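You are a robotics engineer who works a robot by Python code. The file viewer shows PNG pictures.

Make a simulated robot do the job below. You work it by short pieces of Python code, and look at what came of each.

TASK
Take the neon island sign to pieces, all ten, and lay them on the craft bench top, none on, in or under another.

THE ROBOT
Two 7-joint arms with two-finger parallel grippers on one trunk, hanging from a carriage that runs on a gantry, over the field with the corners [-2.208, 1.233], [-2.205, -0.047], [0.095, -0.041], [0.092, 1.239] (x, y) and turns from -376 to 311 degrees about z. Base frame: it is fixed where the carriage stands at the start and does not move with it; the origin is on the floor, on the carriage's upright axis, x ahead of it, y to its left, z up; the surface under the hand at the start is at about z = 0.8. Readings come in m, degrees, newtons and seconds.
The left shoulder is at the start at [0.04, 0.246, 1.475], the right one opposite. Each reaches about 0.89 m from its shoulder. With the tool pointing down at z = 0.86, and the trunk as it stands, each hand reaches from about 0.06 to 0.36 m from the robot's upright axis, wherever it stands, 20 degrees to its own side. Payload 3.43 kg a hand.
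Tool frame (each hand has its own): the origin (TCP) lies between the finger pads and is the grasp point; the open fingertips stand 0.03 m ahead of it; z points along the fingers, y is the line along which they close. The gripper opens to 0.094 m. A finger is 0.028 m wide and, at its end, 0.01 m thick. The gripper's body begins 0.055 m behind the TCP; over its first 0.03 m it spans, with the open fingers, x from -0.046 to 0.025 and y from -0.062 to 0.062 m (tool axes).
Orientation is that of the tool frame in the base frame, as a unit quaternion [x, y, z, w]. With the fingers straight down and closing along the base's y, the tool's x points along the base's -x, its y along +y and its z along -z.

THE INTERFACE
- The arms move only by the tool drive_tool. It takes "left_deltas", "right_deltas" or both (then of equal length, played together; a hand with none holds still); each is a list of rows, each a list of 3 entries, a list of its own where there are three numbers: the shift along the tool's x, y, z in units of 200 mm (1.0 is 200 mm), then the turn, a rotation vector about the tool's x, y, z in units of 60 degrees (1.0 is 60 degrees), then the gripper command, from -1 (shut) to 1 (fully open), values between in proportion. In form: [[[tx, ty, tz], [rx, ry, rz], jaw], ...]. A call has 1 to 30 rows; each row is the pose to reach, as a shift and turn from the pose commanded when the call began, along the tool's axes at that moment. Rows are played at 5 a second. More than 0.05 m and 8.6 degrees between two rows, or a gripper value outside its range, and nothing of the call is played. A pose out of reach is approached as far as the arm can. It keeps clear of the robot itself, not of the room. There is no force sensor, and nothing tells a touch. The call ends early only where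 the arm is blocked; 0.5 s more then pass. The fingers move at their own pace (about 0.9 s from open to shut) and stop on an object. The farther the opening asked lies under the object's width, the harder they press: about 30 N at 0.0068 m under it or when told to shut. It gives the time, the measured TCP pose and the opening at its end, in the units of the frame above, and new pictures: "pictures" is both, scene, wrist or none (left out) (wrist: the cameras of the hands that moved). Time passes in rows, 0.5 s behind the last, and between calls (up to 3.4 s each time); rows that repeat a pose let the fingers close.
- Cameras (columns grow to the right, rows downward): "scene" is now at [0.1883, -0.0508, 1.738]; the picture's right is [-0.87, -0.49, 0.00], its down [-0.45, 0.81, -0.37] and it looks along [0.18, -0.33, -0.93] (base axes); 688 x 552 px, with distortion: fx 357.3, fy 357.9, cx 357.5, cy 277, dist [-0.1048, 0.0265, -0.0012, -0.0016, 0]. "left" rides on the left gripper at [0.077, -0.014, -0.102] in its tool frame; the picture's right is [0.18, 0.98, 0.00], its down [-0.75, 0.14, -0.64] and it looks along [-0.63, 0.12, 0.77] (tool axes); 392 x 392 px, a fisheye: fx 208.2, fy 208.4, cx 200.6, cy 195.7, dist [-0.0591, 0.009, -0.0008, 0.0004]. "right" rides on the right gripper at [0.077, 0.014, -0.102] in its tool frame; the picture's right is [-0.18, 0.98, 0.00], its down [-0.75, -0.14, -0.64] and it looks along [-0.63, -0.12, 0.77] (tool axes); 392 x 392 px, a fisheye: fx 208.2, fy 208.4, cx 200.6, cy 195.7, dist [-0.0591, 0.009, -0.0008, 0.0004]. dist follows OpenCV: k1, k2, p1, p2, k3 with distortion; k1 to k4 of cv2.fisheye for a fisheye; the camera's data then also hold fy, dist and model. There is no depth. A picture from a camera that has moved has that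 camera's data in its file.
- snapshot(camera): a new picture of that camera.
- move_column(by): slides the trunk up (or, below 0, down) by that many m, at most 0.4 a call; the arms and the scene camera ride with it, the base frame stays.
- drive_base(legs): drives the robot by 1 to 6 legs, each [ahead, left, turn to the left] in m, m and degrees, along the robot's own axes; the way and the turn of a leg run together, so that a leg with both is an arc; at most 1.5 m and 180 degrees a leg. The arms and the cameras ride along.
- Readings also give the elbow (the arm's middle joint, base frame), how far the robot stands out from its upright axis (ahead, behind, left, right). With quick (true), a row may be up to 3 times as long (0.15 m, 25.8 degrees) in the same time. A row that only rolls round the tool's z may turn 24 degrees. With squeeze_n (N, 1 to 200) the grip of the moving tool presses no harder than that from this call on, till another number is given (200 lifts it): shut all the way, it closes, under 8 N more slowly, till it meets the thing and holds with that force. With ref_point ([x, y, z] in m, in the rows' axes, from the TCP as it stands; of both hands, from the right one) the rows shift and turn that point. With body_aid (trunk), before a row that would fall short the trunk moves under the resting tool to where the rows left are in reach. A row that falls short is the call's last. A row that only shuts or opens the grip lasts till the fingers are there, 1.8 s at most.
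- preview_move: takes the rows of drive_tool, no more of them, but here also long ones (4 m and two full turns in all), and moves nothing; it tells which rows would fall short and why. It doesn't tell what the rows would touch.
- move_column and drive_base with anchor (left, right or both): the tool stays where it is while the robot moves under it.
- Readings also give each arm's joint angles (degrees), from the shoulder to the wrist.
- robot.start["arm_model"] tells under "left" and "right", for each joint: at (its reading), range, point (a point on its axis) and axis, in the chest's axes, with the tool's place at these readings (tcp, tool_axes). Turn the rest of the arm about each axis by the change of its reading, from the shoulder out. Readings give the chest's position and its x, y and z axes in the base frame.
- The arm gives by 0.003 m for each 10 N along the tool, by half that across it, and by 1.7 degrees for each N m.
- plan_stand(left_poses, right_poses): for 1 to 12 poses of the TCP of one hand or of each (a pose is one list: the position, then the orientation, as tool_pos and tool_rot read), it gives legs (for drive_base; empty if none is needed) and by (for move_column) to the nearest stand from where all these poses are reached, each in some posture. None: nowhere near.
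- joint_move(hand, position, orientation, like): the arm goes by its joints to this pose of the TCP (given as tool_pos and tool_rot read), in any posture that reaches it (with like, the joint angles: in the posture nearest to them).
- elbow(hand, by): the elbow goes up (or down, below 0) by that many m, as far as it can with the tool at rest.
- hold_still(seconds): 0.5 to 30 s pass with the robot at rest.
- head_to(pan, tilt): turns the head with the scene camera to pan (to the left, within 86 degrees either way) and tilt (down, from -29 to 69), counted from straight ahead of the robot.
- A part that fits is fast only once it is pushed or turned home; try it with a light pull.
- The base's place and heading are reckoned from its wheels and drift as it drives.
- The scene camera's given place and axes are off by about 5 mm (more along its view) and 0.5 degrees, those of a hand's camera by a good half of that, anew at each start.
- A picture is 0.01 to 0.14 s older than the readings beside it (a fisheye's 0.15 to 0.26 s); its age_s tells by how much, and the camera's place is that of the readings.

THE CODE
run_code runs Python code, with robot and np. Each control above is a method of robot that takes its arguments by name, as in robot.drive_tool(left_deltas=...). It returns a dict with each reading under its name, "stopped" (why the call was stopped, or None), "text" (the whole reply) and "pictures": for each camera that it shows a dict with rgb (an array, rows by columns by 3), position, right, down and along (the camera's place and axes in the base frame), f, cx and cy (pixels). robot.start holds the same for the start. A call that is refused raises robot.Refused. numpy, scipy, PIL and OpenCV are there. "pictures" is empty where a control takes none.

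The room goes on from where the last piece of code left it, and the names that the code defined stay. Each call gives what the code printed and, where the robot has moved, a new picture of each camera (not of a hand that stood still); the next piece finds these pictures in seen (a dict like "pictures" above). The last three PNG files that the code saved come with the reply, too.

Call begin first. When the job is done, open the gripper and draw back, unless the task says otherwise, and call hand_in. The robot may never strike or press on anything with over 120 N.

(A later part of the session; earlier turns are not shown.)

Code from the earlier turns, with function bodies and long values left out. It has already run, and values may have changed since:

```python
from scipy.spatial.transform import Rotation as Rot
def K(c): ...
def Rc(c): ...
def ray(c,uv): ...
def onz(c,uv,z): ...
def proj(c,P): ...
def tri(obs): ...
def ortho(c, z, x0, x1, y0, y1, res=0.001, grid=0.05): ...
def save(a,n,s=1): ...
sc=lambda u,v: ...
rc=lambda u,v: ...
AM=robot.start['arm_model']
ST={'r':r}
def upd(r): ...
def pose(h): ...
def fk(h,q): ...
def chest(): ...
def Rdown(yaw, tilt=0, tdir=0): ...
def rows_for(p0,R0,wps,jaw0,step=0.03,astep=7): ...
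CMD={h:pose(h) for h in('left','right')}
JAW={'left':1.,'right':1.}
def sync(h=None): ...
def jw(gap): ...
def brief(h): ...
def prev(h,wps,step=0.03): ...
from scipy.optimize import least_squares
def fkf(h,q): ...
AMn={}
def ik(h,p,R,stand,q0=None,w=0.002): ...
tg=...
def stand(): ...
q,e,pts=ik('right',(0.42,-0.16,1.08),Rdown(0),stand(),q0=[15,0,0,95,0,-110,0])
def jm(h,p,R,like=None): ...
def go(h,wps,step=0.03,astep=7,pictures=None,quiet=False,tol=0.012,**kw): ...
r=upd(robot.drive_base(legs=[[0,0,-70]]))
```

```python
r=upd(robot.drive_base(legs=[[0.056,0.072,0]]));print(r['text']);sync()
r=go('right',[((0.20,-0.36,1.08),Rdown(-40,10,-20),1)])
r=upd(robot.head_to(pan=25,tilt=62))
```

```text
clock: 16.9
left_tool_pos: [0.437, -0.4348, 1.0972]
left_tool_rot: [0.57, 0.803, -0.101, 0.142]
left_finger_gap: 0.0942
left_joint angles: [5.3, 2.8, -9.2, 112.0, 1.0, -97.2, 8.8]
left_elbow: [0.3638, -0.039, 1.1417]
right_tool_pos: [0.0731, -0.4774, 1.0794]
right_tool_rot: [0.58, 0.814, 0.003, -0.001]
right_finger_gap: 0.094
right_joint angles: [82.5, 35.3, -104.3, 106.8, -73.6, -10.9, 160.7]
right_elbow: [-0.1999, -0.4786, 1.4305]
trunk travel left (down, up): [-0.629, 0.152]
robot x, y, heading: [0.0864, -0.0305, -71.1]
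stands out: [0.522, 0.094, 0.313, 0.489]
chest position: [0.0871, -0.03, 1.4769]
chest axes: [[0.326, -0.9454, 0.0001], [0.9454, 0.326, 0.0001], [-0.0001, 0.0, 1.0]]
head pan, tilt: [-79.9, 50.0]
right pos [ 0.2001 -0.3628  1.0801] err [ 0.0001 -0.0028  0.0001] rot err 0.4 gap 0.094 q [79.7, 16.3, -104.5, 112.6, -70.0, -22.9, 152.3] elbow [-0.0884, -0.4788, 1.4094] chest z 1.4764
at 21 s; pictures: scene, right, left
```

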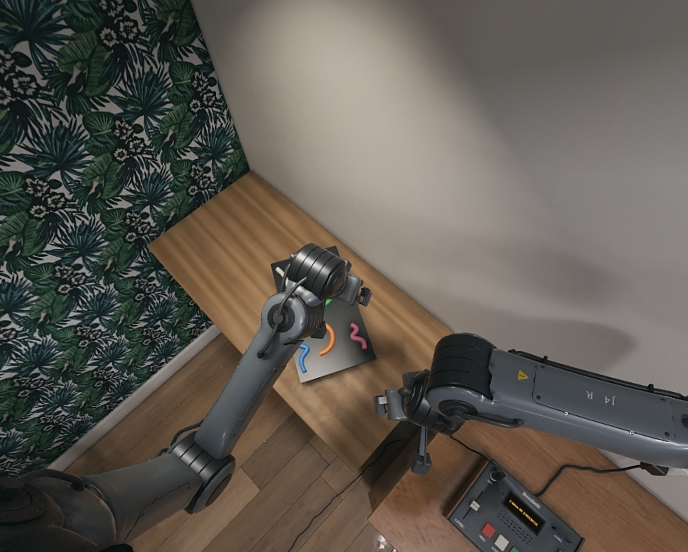

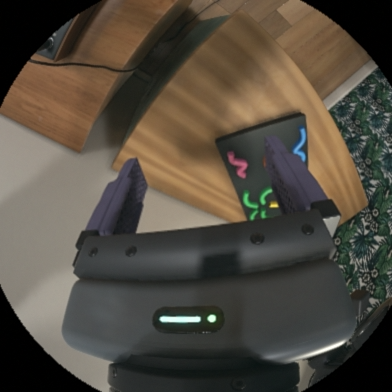

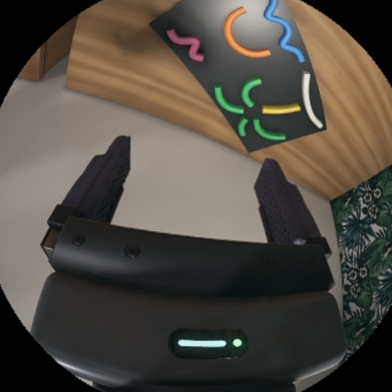

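```python
r=upd(robot.move_column(by=-0.12));sync();brief('left');brief('right')
def snap(h):
    robot.hold_still(seconds=0.5)
    return robot.snapshot(camera=h)['pictures'][h]
V=[]
V.append(snap('left'))
r=go('left',[((0.56,-0.44,0.97),Rdown(-60,15,-60),1)]);V.append(snap('left'))
r=go('left',[((0.66,-0.46,0.96),Rdown(-50,15,-50),1)]);V.append(snap('left'))
save(V[0]['rgb'],'a.png',2.5);save(V[1]['rgb'],'b.png',2.5);save(V[2]['rgb'],'c.png',2.5)
```

```text
left pos [ 0.4379 -0.4362  0.9778] err [0. 0. 0.] rot err 0.0 gap 0.0942 q [5.2, 2.8, -9.3, 111.9, 1.0, -97.0, 8.9] elbow [0.3628, -0.0402, 1.0252] chest z 1.3576
right pos [ 0.1995 -0.3635  0.9606] err [0. 0. 0.] rot err 0.0 gap 0.094 q [80.2, 16.2, -105.5, 112.6, -69.0, -22.6, 152.2] elbow [-0.0873, -0.4782, 1.2932] chest z 1.3576
left pos [ 0.5596 -0.438   0.9686] err [-0.0004  0.002  -0.0014] rot err 0.3 gap 0.0942 q [13.9, 3.0, 5.6, 99.4, 2.3, -98.9, 3.0] elbow [0.3929, -0.0837, 1.0371] chest z 1.3576
left pos [ 0.6614 -0.4591  0.9614] err [0.0014 0.0009 0.0014] rot err 0.2 gap 0.0942 q [24.3, 7.9, 11.5, 82.3, 4.0, -92.9, 3.6] elbow [0.4375, -0.1253, 1.0657] chest z 1.3576
at 27 s; pictures: scene, right, left, a.png, b.png, c.png
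```

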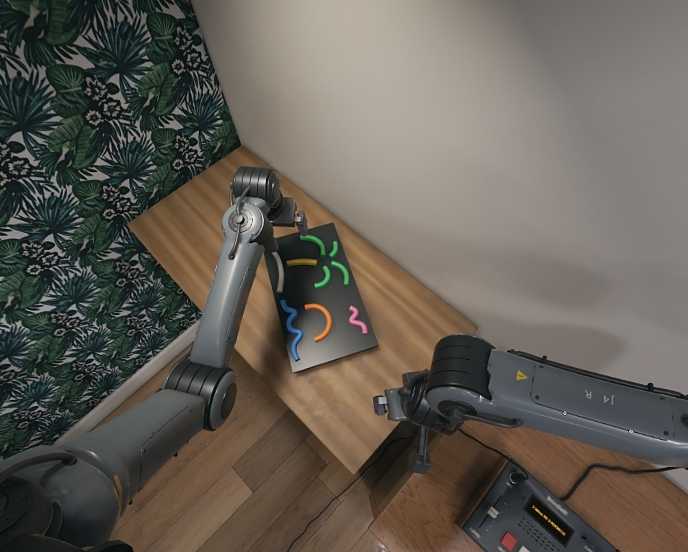

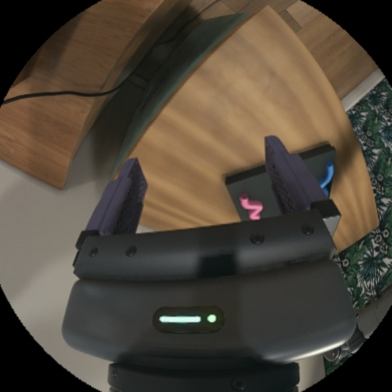

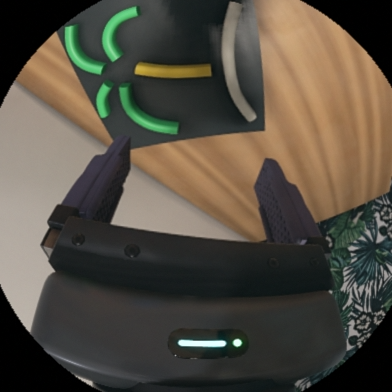

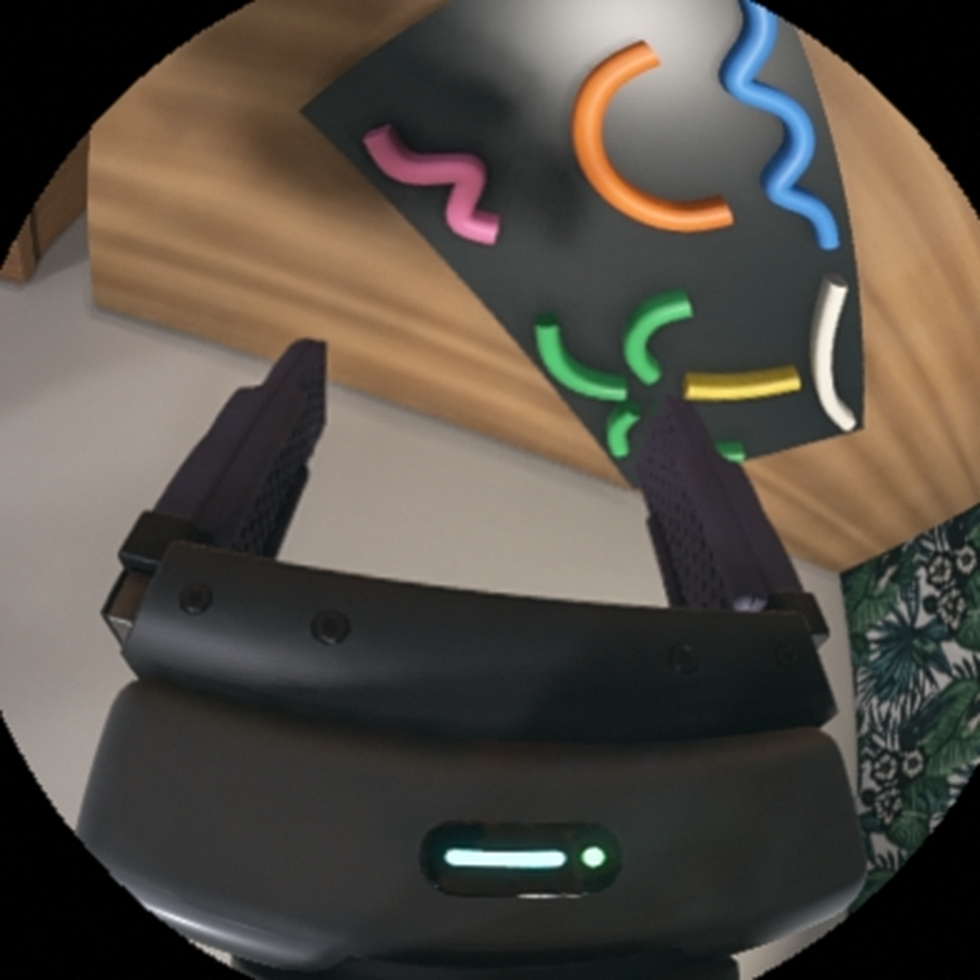

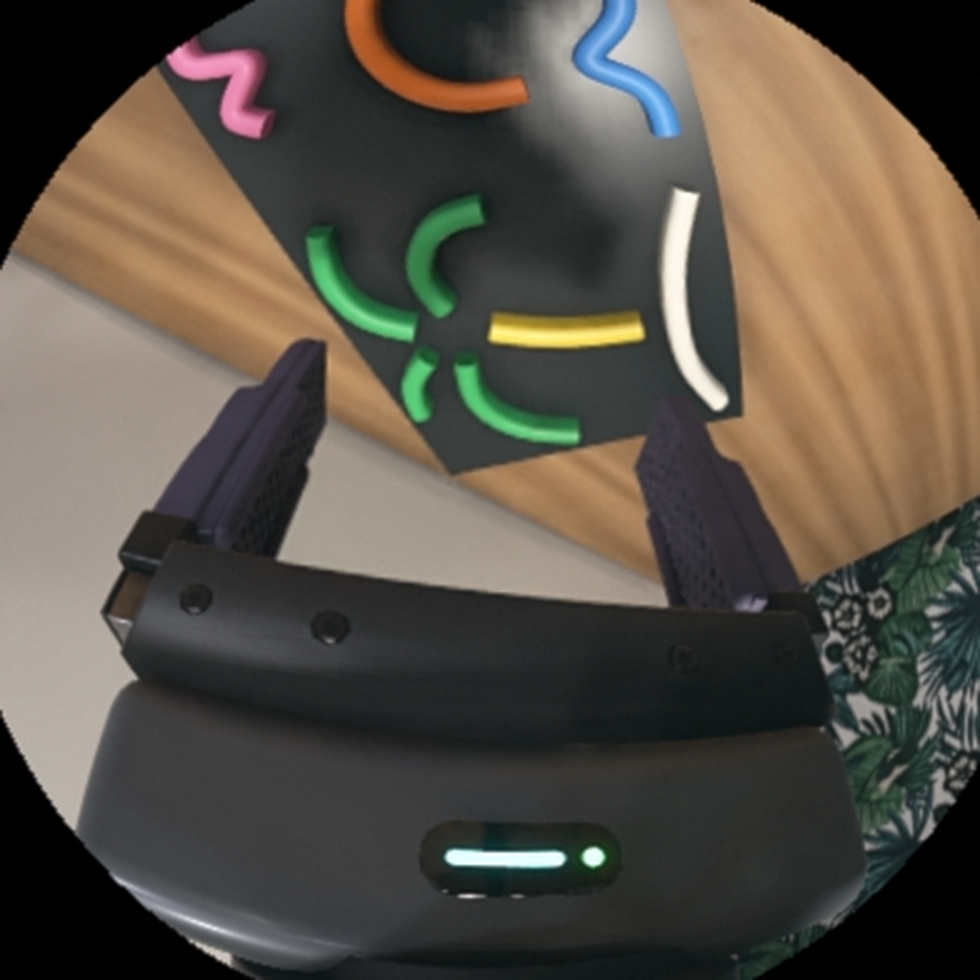

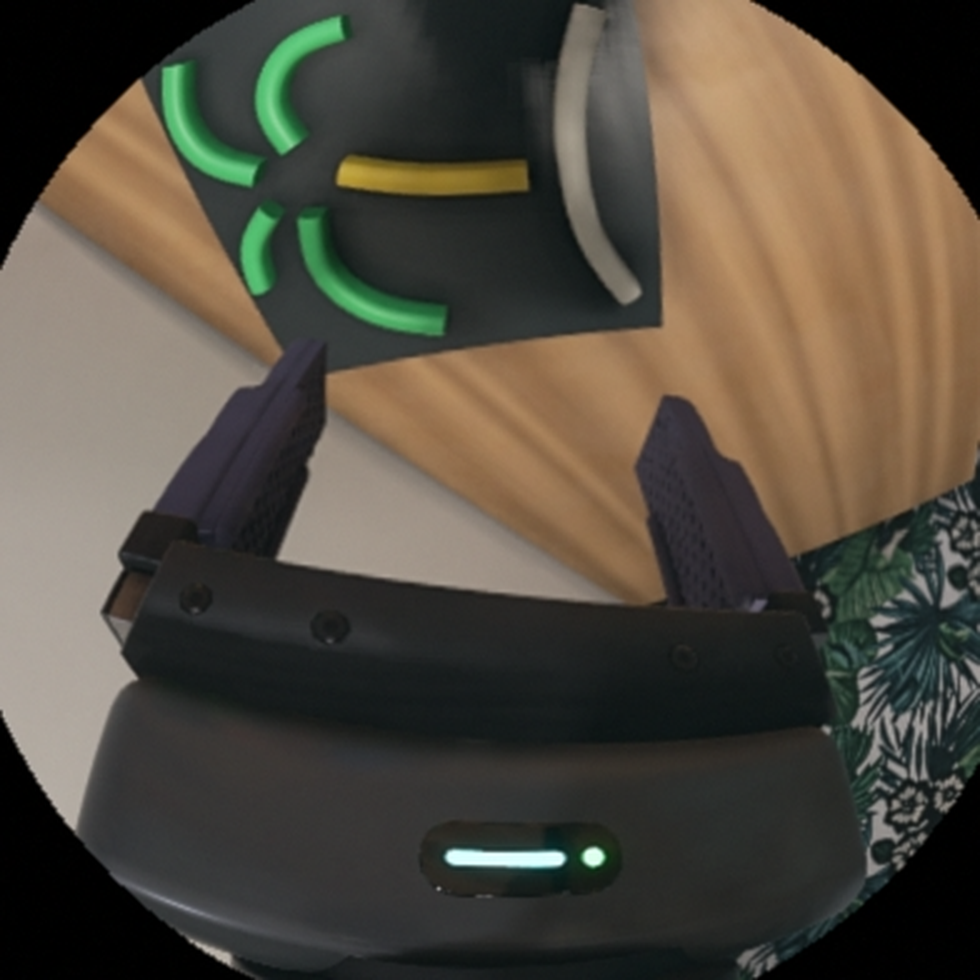

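```python
s25=lambda u,v:((u+.5)/2.5-.5,(v+.5)/2.5-.5)
print('corner far-left',tri([(V[0],s25(863,428)),(V[1],s25(742,416)),(V[2],s25(661,325))]))
print('yellow end a',tri([(V[0],s25(686,385)),(V[1],s25(490,327)),(V[2],s25(338,171))]))
print('yellow end b',tri([(V[0],s25(798,378)),(V[1],s25(642,325)),(V[2],s25(528,175))]))
print('green end',tri([(V[0],s25(689,303)),(V[1],s25(481,209)),(V[2],s25(345,28))]))
print('green end',tri([(V[0],s25(743,452)),(V[1],s25(579,431)),(V[2],s25(446,320))]))
r=go('left',[((0.62,-0.45,0.93),Rdown(-110,0,-50),1)]);V.append(snap('left'))
r=go('left',[((0.60,-0.42,0.93),Rdown(-20,0,-50),1)]);V.append(snap('left'))
r=go('left',[((0.50,-0.36,0.93),Rdown(-60,5,-60),1)]);V.append(snap('left'))
save(V[3]['rgb'],'a.png',2.5);save(V[4]['rgb'],'b.png',2.5);save(V[5]['rgb'],'c.png',2.5)
```

```text
corner far-left (array([ 0.7486, -0.4323,  0.8239]), [array([-0.6,  0.3]), array([ 0.1, -0.1]), array([ 1. , -0.3])])
yellow end a (array([ 0.5864, -0.4906,  0.8329]), [array([-1.1,  0.9]), array([0.1, 0.5]), array([ 1.9, -1.6])])
yellow end b (array([ 0.6414, -0.4354,  0.8322]), [array([-0.7,  0.1]), array([0.1, 0.7]), array([ 1.2, -0.9])])
green end (array([ 0.541 , -0.4413,  0.8321]), [array([-1.3,  0.5]), array([0.7, 0.7]), array([ 1.3, -1.4])])
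green end (array([ 0.677 , -0.5142,  0.8325]), [array([-0.5,  0.4]), array([0.1, 0.2]), array([ 0.9, -0.7])])
left pos [ 0.6188 -0.4488  0.9307] err [-0.0012  0.0012  0.0007] rot err 0.3 gap 0.0942 q [28.2, 4.3, 18.2, 74.0, -22.7, -103.0, -34.7] elbow [0.4252, -0.1511, 1.0741] chest z 1.3576
left pos [ 0.6108 -0.4353  0.9312] err [ 0.0108 -0.0153  0.0012] rot err 48.4 gap 0.0942 q [29.1, 12.6, -9.0, 71.9, 58.7, -108.0, -52.9] elbow [0.4621, -0.1411, 1.0803] chest z 1.3556
clock: 32.8
left_tool_pos: [0.6108, -0.4353, 0.9312]
left_tool_rot: [0.562, 0.827, 0.001, 0.001]
left_finger_gap: 0.0942
left_joint angles: [29.1, 12.6, -9.0, 71.9, 58.7, -108.0, -52.9]
left_elbow: [0.4621, -0.1411, 1.0803]
left hand out of reach, approached as far as the arm can: row 7 (row 7: the arm would meet the robot's body; short by 0.003 m and 7.0 degrees)
right_tool_pos: [0.1996, -0.3632, 0.9605]
right_tool_rot: [0.34, 0.936, -0.001, 0.088]
right_finger_gap: 0.094
right_joint angles: [80.4, 16.2, -105.3, 112.7, -69.2, -22.5, 152.4]
right_elbow: [-0.0864, -0.4773, 1.2913]
left joints allow a turn about the tool's z of: [220.0, 0.0]
trunk travel left (down, up): [-0.509, 0.272]
robot x, y, heading: [0.0869, -0.0306, -71.1]
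stands out: [0.608, 0.094, 0.425, 0.377]
chest position: [0.0874, -0.0283, 1.3556]
chest axes: [[0.3259, -0.9454, 0.0], [0.9454, 0.3259, 0.0], [0.0, 0.0, 1.0]]
head pan, tilt: [25.0, 61.9]
Traceback (most recent call last):
  File "code11", line 9, in <module>
    r=go('left',[((0.60,-0.42,0.93),Rdown(-20,0,-50),1)]);V.append(snap('left'))
  File "code8", line 15, in go
    print(r['text']);sync(h);raise RuntimeError('fell short / stopped')
                             ^^^^^^^^^^^^^^^^^^^^^^^^^^^^^^^^^^^^^^^^^^
RuntimeError: fell short / stopped
at 33 s; pictures: scene, left
```

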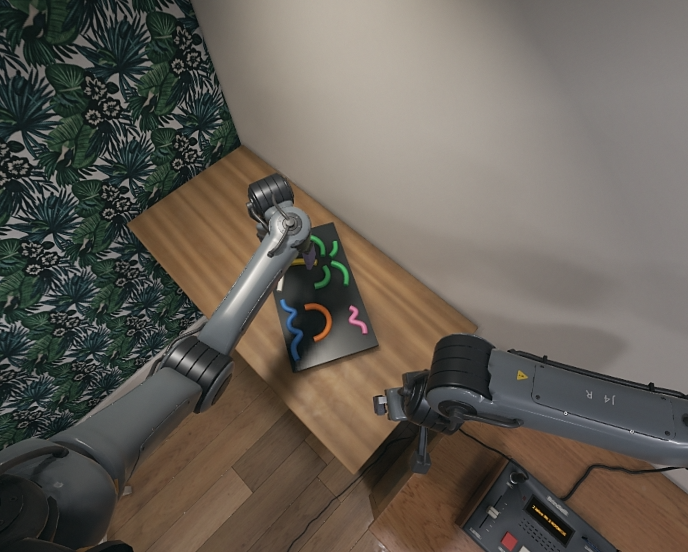

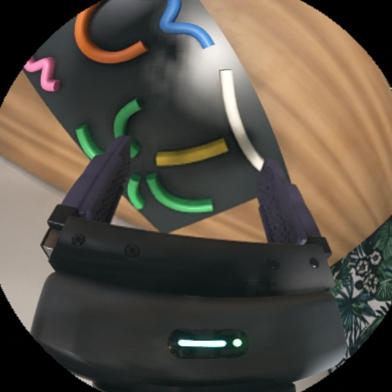

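```python
V.append(snap('left'))
for w in [((0.60,-0.45,0.93),Rdown(-150),1),((0.55,-0.42,0.93),Rdown(-200),1),((0.47,-0.40,0.92),Rdown(-240),1)]:
    t=prev('left',[w])['text'];print(t)
    if t.startswith('every'):
        go('left',[w]);V.append(snap('left'))
print(len(V))
for i,n in zip((3,5,6),'abc'):
    if i<len(V):save(V[i]['rgb'],n+'.png',2.5)
```

```text
every row is in reach
left pos [ 0.6    -0.4491  0.9307] err [0.     0.0009 0.0007] rot err 0.4 gap 0.0942 q [26.2, 7.3, 2.1, 76.2, 24.3, -104.4, -107.6] elbow [0.4315, -0.1418, 1.0682] chest z 1.3556
every row is in reach
left pos [ 0.5491 -0.4194  0.9296] err [-0.0009  0.0006 -0.0004] rot err 0.2 gap 0.0942 q [17.1, 4.0, 3.9, 89.8, 8.4, -107.3, -141.8] elbow [0.3984, -0.1046, 1.0404] chest z 1.3553
every row is in reach
left pos [ 0.4715 -0.3985  0.9199] err [ 0.0015  0.0015 -0.0001] rot err 0.3 gap 0.0942 q [8.8, -2.7, 3.5, 99.6, -10.2, -108.5, -162.7] elbow [0.3474, -0.0699, 1.0282] chest z 1.3553
8
at 41 s; pictures: scene, left, a.png, b.png, c.png
```

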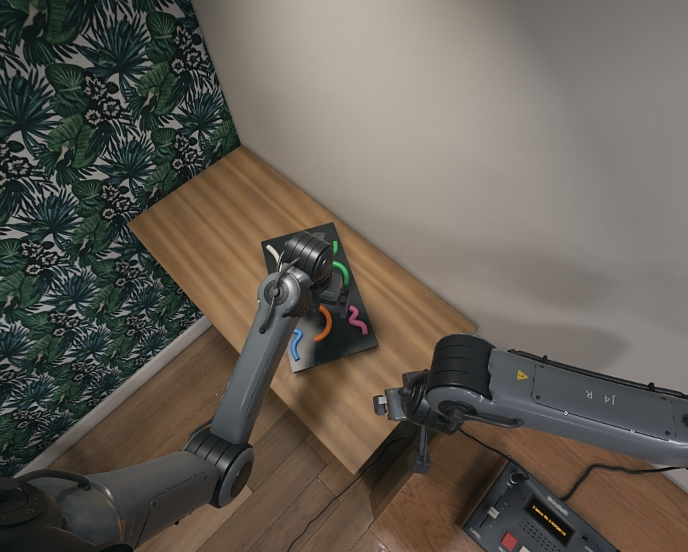

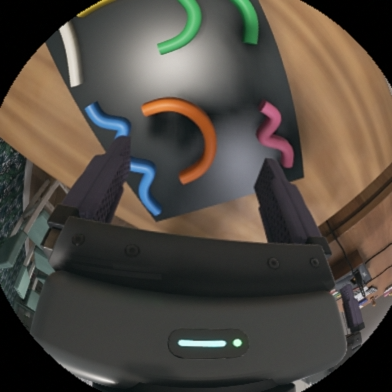

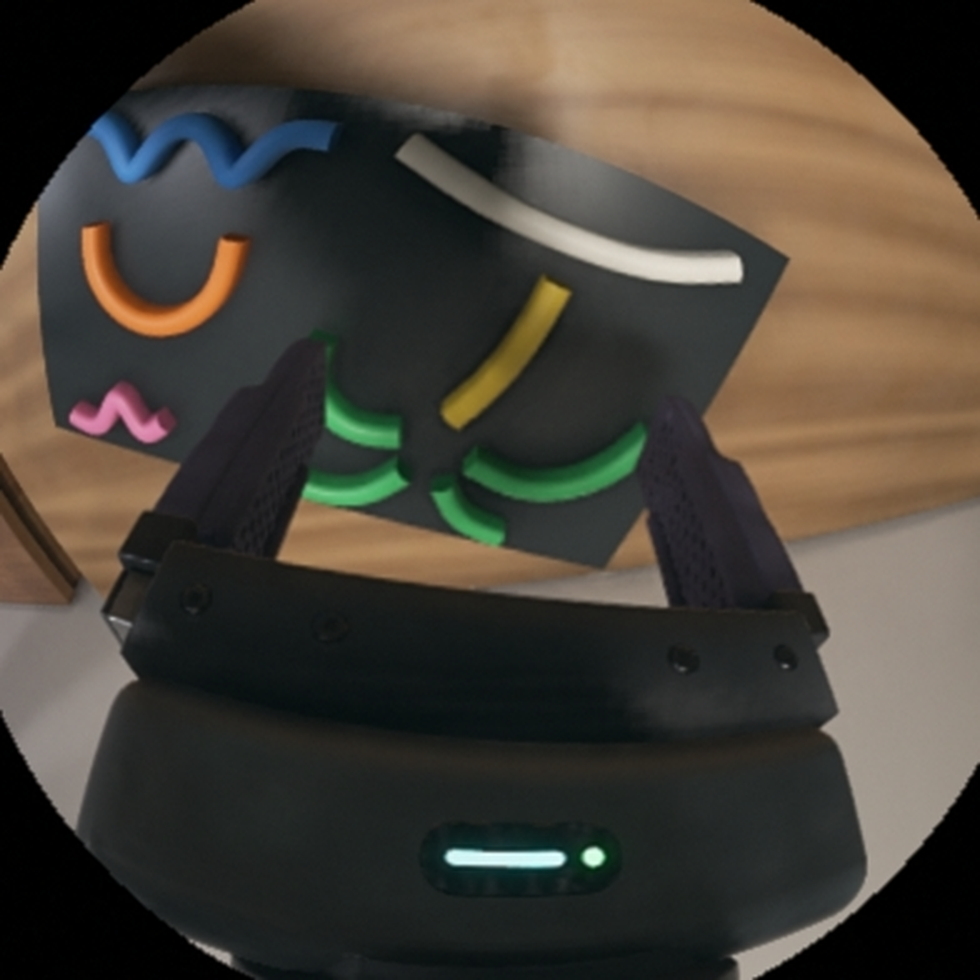

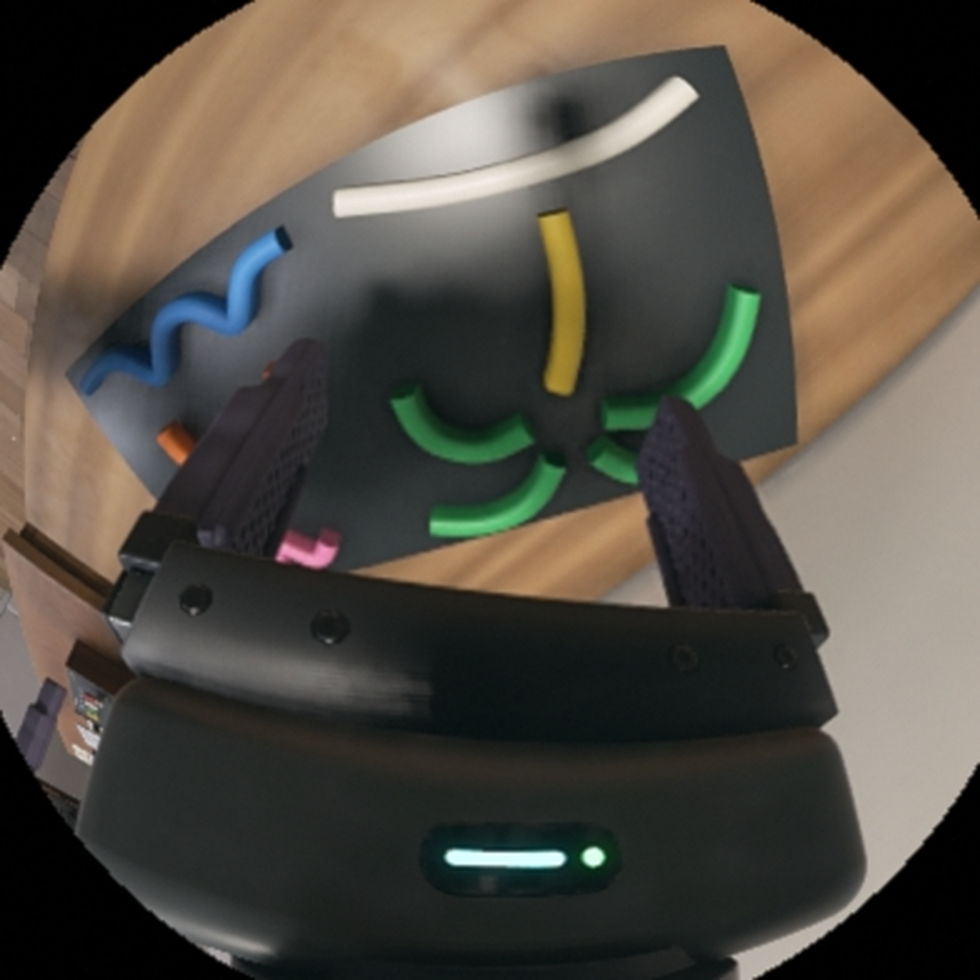

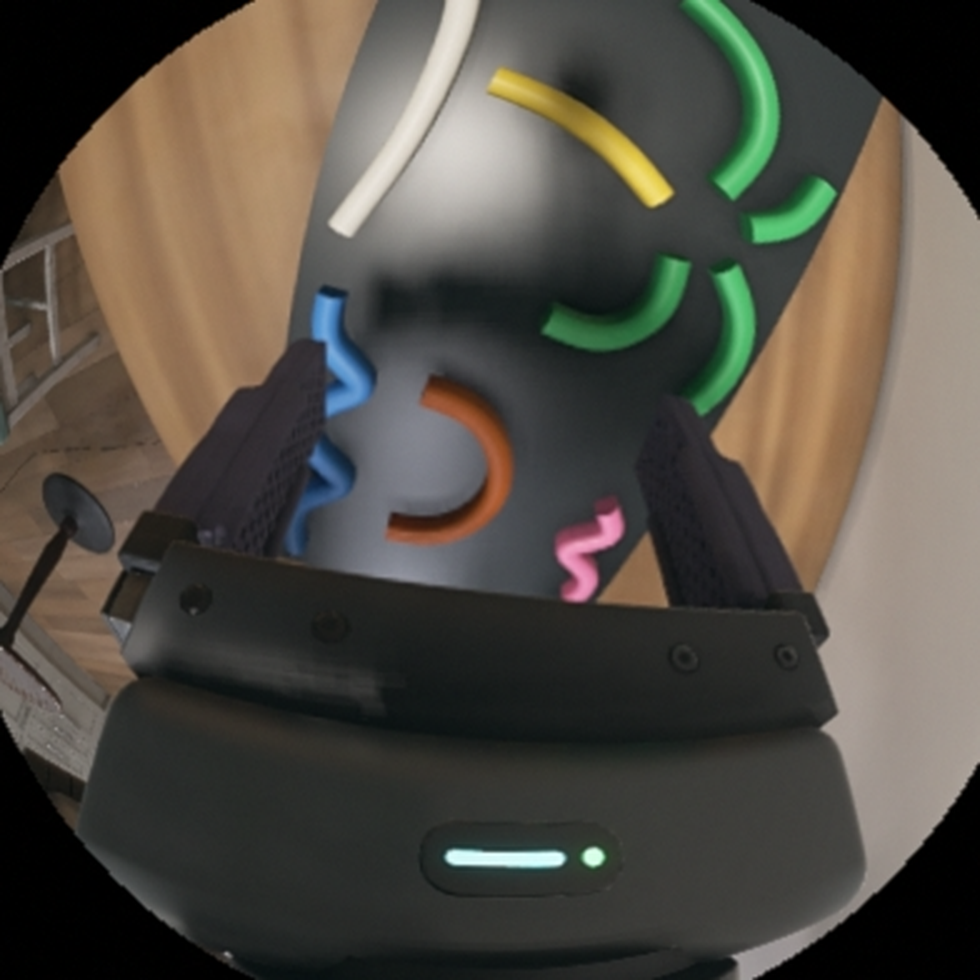

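```python
OB={0:dict(C1=(863,428),C3=(301,110),yA=(686,385),yB=(798,378),gA=(689,303),wn=(838,283),bf=(829,247),of=(730,211),on=(652,52)),
1:dict(C1=(742,416),C2=(452,474),yA=(490,327),yB=(642,325),gA=(481,209),gD=(579,431),wn=(686,191),bf=(667,136),of=(526,90)),
2:dict(C1=(661,325),yA=(338,171),yB=(528,175),gA=(345,28),gD=(446,320)),
3:dict(C1=(789,260),C2=(604,568),C3=(56,425),yA=(450,421),yB=(558,284),wn=(406,146),wf=(741,268),bf=(336,136),of=(235,238),on=(96,226)),
5:dict(C1=(724,45),C2=(797,443),C4=(66,376),yA=(560,391),yB=(554,213),wn=(335,203),wf=(690,86),gA=(404,393),gD=(744,290),bf=(284,238)),
6:dict(yA=(662,199),yB=(495,81),wn=(341,229),bf=(332,292),of=(430,390),on=(389,527),gA=(550,319))}
OB={i:{k:s25(*v) for k,v in d.items()} for i,d in OB.items()}
OB[7]=dict(C4=(157,221),C3=(302,178),of=(143,109),on=(182,179),bf=(90,105),gA=(159,49),wn=(75,85))
def corr(c,x):
    R=Rc(c);R2=R@Rot.from_rotvec(x[:3]).as_matrix();d=dict(c)
    d['position']=c['position']+R@x[3:6];d['right'],d['down'],d['along']=R2.T
    return d
names=sorted({k for d in OB.values() for k in d})
X0=np.array([tri([(V[i],OB[i][n]) for i in OB if n in OB[i]])[0] for n in names])
def res(x):
    P=dict(zip(names,x[6:].reshape(-1,3)));o=[]
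    for i,d in OB.items():
        c=corr(V[i],x);o.append((proj(c,[P[k] for k in d])-np.array(list(d.values()))).ravel())
    return np.r_[np.concatenate(o)/0.6,x[:3]/0.006,x[3:6]/0.003]
x0=np.r_[np.zeros(6),X0.ravel()];print('before',np.std(res(x0))*0.6)
s=least_squares(res,x0,loss='soft_l1');print('after',np.std(s.fun)*0.6,np.degrees(s.x[:3]),s.x[3:6])
XL=s.x[:6].copy();PT=dict(zip(names,s.x[6:].reshape(-1,3)))
for n,a in zip(names,X0):print(n,a,PT[n])
save(ortho(corr(V[3],XL),0.832,0.3,0.8,-0.66,-0.22,0.0005),'a.png')
save(ortho(corr(V[6],XL),0.832,0.3,0.8,-0.66,-0.22,0.0005),'b.png')
save(ortho(corr(V[0],XL),0.832,0.3,0.8,-0.66,-0.22,0.0005),'c.png')
```

```text
before 1.8294093370366464
after 0.5607930250241909 [-0.2649  0.0594  0.0418] [ 0.0037 -0.0022  0.007 ]
C1 [ 0.7561 -0.4327  0.8179] [ 0.7543 -0.4339  0.8198]
C2 [ 0.6574 -0.623   0.8154] [ 0.6582 -0.6159  0.82  ]
C3 [ 0.3271 -0.4392  0.8231] [ 0.333  -0.4413  0.8224]
C4 [ 0.433  -0.2631  0.8317] [ 0.4284 -0.265   0.8239]
bf [ 0.5749 -0.3565  0.8327] [ 0.5753 -0.3601  0.83  ]
gA [ 0.5451 -0.4412  0.8304] [ 0.5469 -0.4426  0.8291]
gD [ 0.6831 -0.5201  0.8231] [ 0.6827 -0.5159  0.8286]
of [ 0.5212 -0.3839  0.8305] [ 0.5226 -0.3864  0.8295]
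on [ 0.4443 -0.3423  0.8302] [ 0.4463 -0.3467  0.8289]
wf [ 0.7292 -0.4348  0.82  ] [ 0.7279 -0.438   0.8206]
wn [ 0.6002 -0.3677  0.8336] [ 0.6001 -0.371   0.8315]
yA [ 0.5894 -0.4923  0.8285] [ 0.5923 -0.4922  0.8296]
yB [ 0.6458 -0.4356  0.8276] [ 0.6466 -0.437   0.8289]
at 41 s; pictures: a.png, b.png, c.png
```

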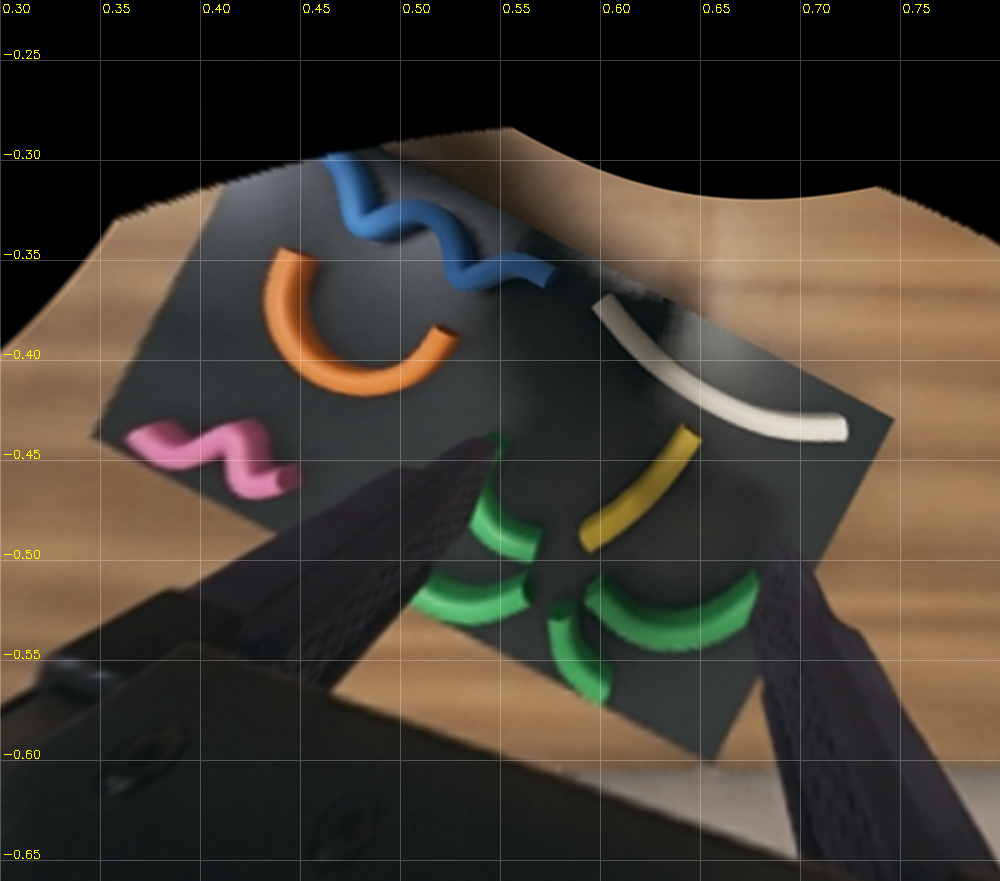

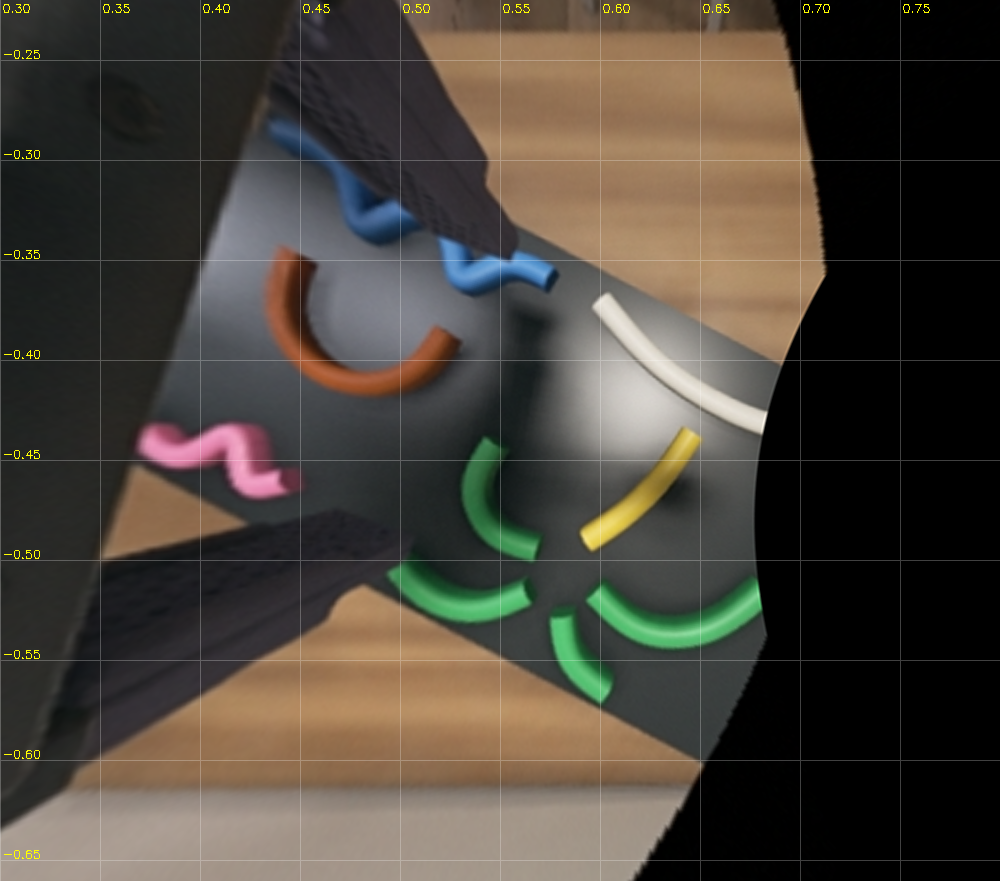

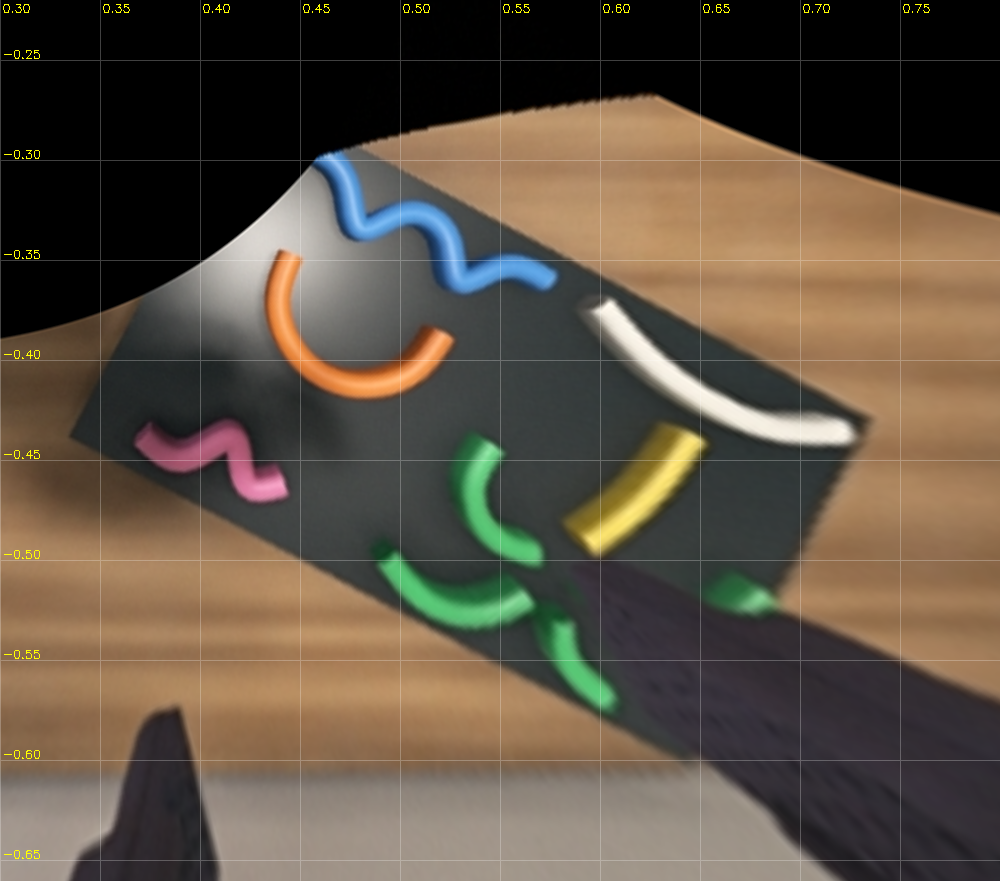

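```python
save(ortho(corr(V[1],XL),0.80,0.1,1.2,-0.72,-0.12,0.001),'a.png')
w=[((0.575,-0.415,0.92),Rdown(-135),-1)]
print(prev('left',w+[((0.575,-0.415,0.85),Rdown(-135),-1)])['text'])
go('left',w)
go('left',[((0.575,-0.415,0.866),Rdown(-135),-1)],step=0.015)
c=snap('left');save(c['rgb'],'b.png',2.5)
for z in np.arange(0.862,0.8415,-0.002):
    r=go('left',[((0.575,-0.415,z),Rdown(-135),-1)]*2,quiet=True)
    p,R=pose('left');e=p-CMD['left'][0];print('%.4f'%z,p,e)
    if z==0.862:e0=e[2]
    if e[2]-e0>0.0022:break
c=snap('left');save(c['rgb'],'c.png',2.5)
go('left',[((0.575,-0.415,0.875),Rdown(-135),-1)],step=0.015)
```

```text
every row is in reach
left pos [ 0.5754 -0.4138  0.9201] err [0.0004 0.0012 0.0001] rot err 0.4 gap 0.0 q [18.3, 7.2, 1.4, 86.2, 24.4, -106.2, -91.3] elbow [0.4197, -0.1015, 1.0473] chest z 1.3553
left pos [ 0.5753 -0.415   0.8652] err [ 0.0003  0.     -0.0008] rot err 0.3 gap 0.0 q [17.6, 4.2, 4.2, 78.7, 23.2, -97.4, -92.2] elbow [0.4021, -0.1038, 1.0451] chest z 1.3553
0.8620 [ 0.5746 -0.4148  0.8614] [-0.0004  0.0002 -0.0006]
0.8600 [ 0.5753 -0.4155  0.8595] [ 0.0003 -0.0005 -0.0005]
0.8580 [ 0.5761 -0.414   0.8585] [0.0011 0.001  0.0005]
0.8560 [ 0.5764 -0.4151  0.8557] [ 0.0014 -0.0001 -0.0003]
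0.8540 [ 0.5763 -0.4133  0.8544] [0.0013 0.0017 0.0004]
0.8520 [ 0.5764 -0.4134  0.854 ] [0.0014 0.0016 0.002 ]
left pos [ 0.5748 -0.4133  0.875 ] err [-0.0002  0.0017  0.    ] rot err 0.4 gap 0.0 q [17.4, 4.7, 3.7, 80.6, 22.8, -99.1, -91.4] elbow [0.4023, -0.0989, 1.0439] chest z 1.3553
at 51 s; pictures: scene, left, a.png, b.png, c.png
```

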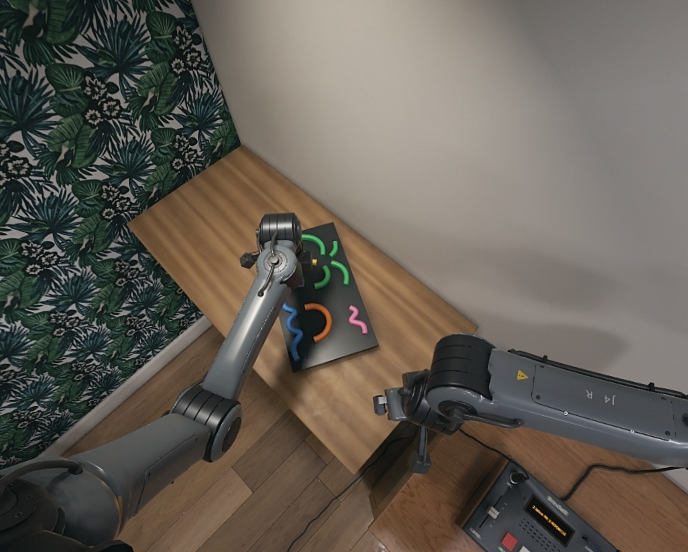

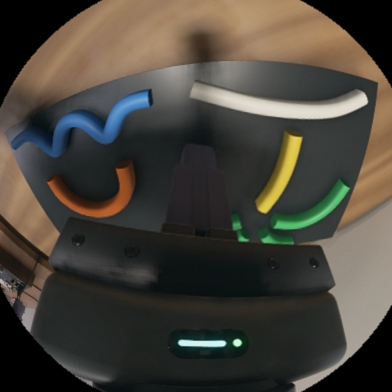

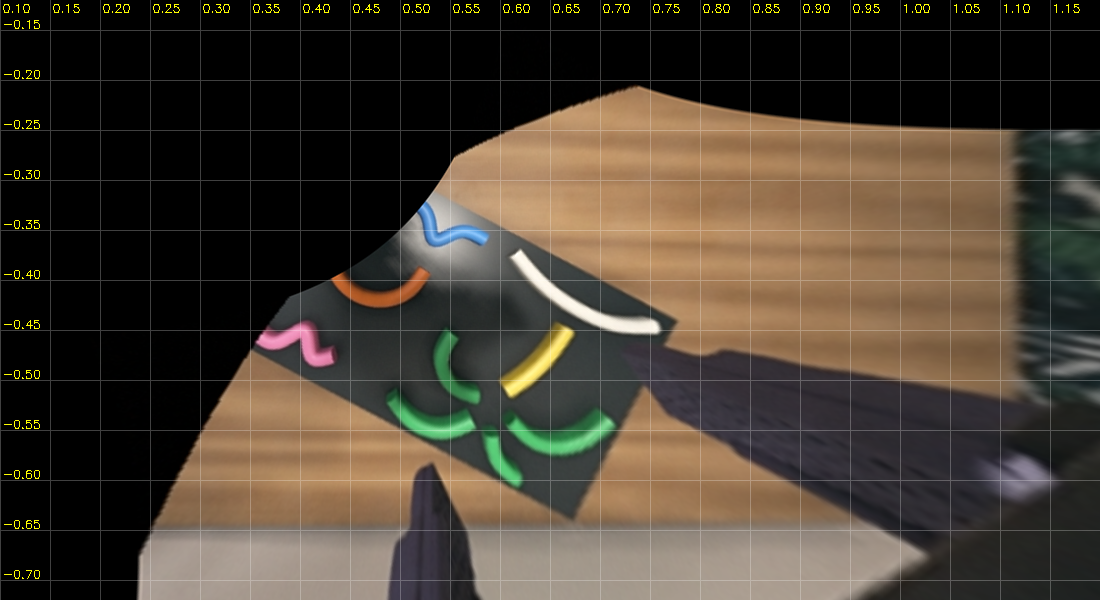

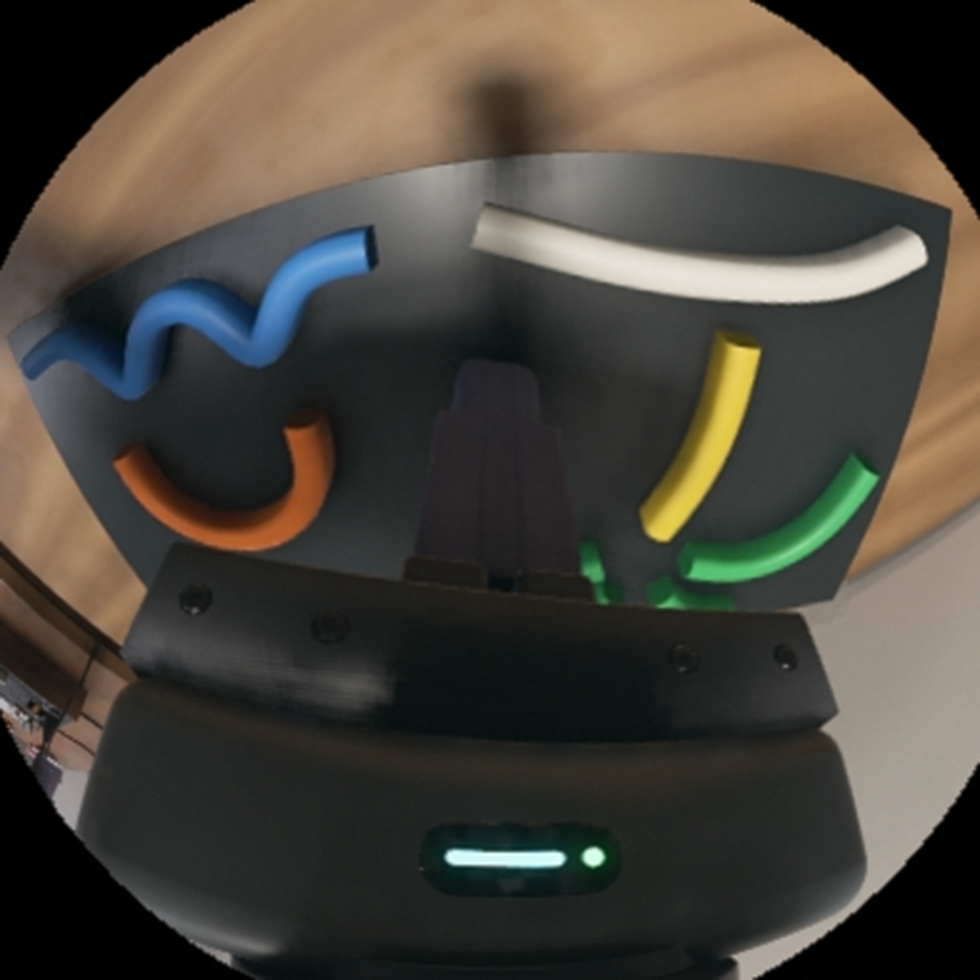

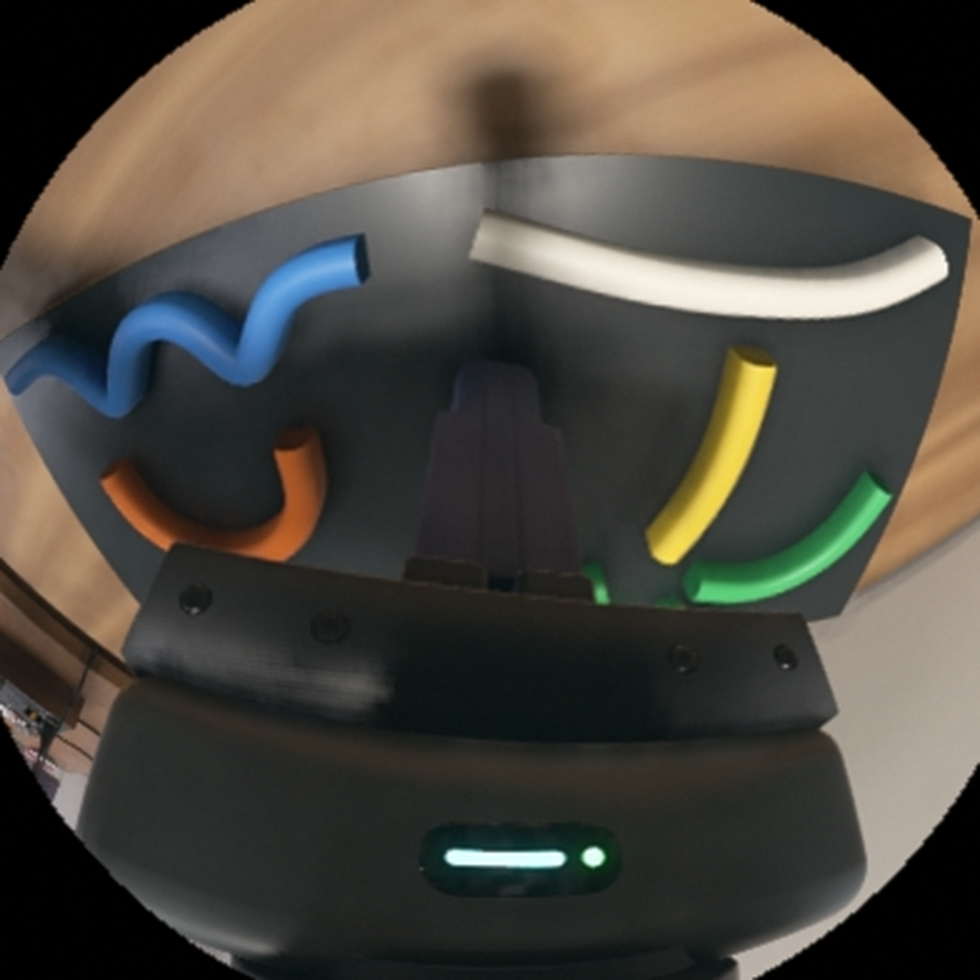

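```python
w=[((0.26,-0.36,0.94),Rdown(-25,30,-25),1),((0.28,-0.35,0.885),Rdown(-25,50,-25),1)]
print(prev('right',w)['text'])
go('right',w)
c=snap('right');RV=[c];print(c['position']);save(c['rgb'],'a.png',3)
```

```text
every row is in reach
right pos [ 0.2793 -0.3505  0.8841] err [-0.0007 -0.0005 -0.0009] rot err 0.5 gap 0.094 q [69.3, 14.2, -133.2, 106.3, 16.7, -50.5, 86.9] elbow [-0.0918, -0.4556, 1.2178] chest z 1.3551
[ 0.1709 -0.2804  0.8897]
at 53 s; pictures: scene, right, a.png
```

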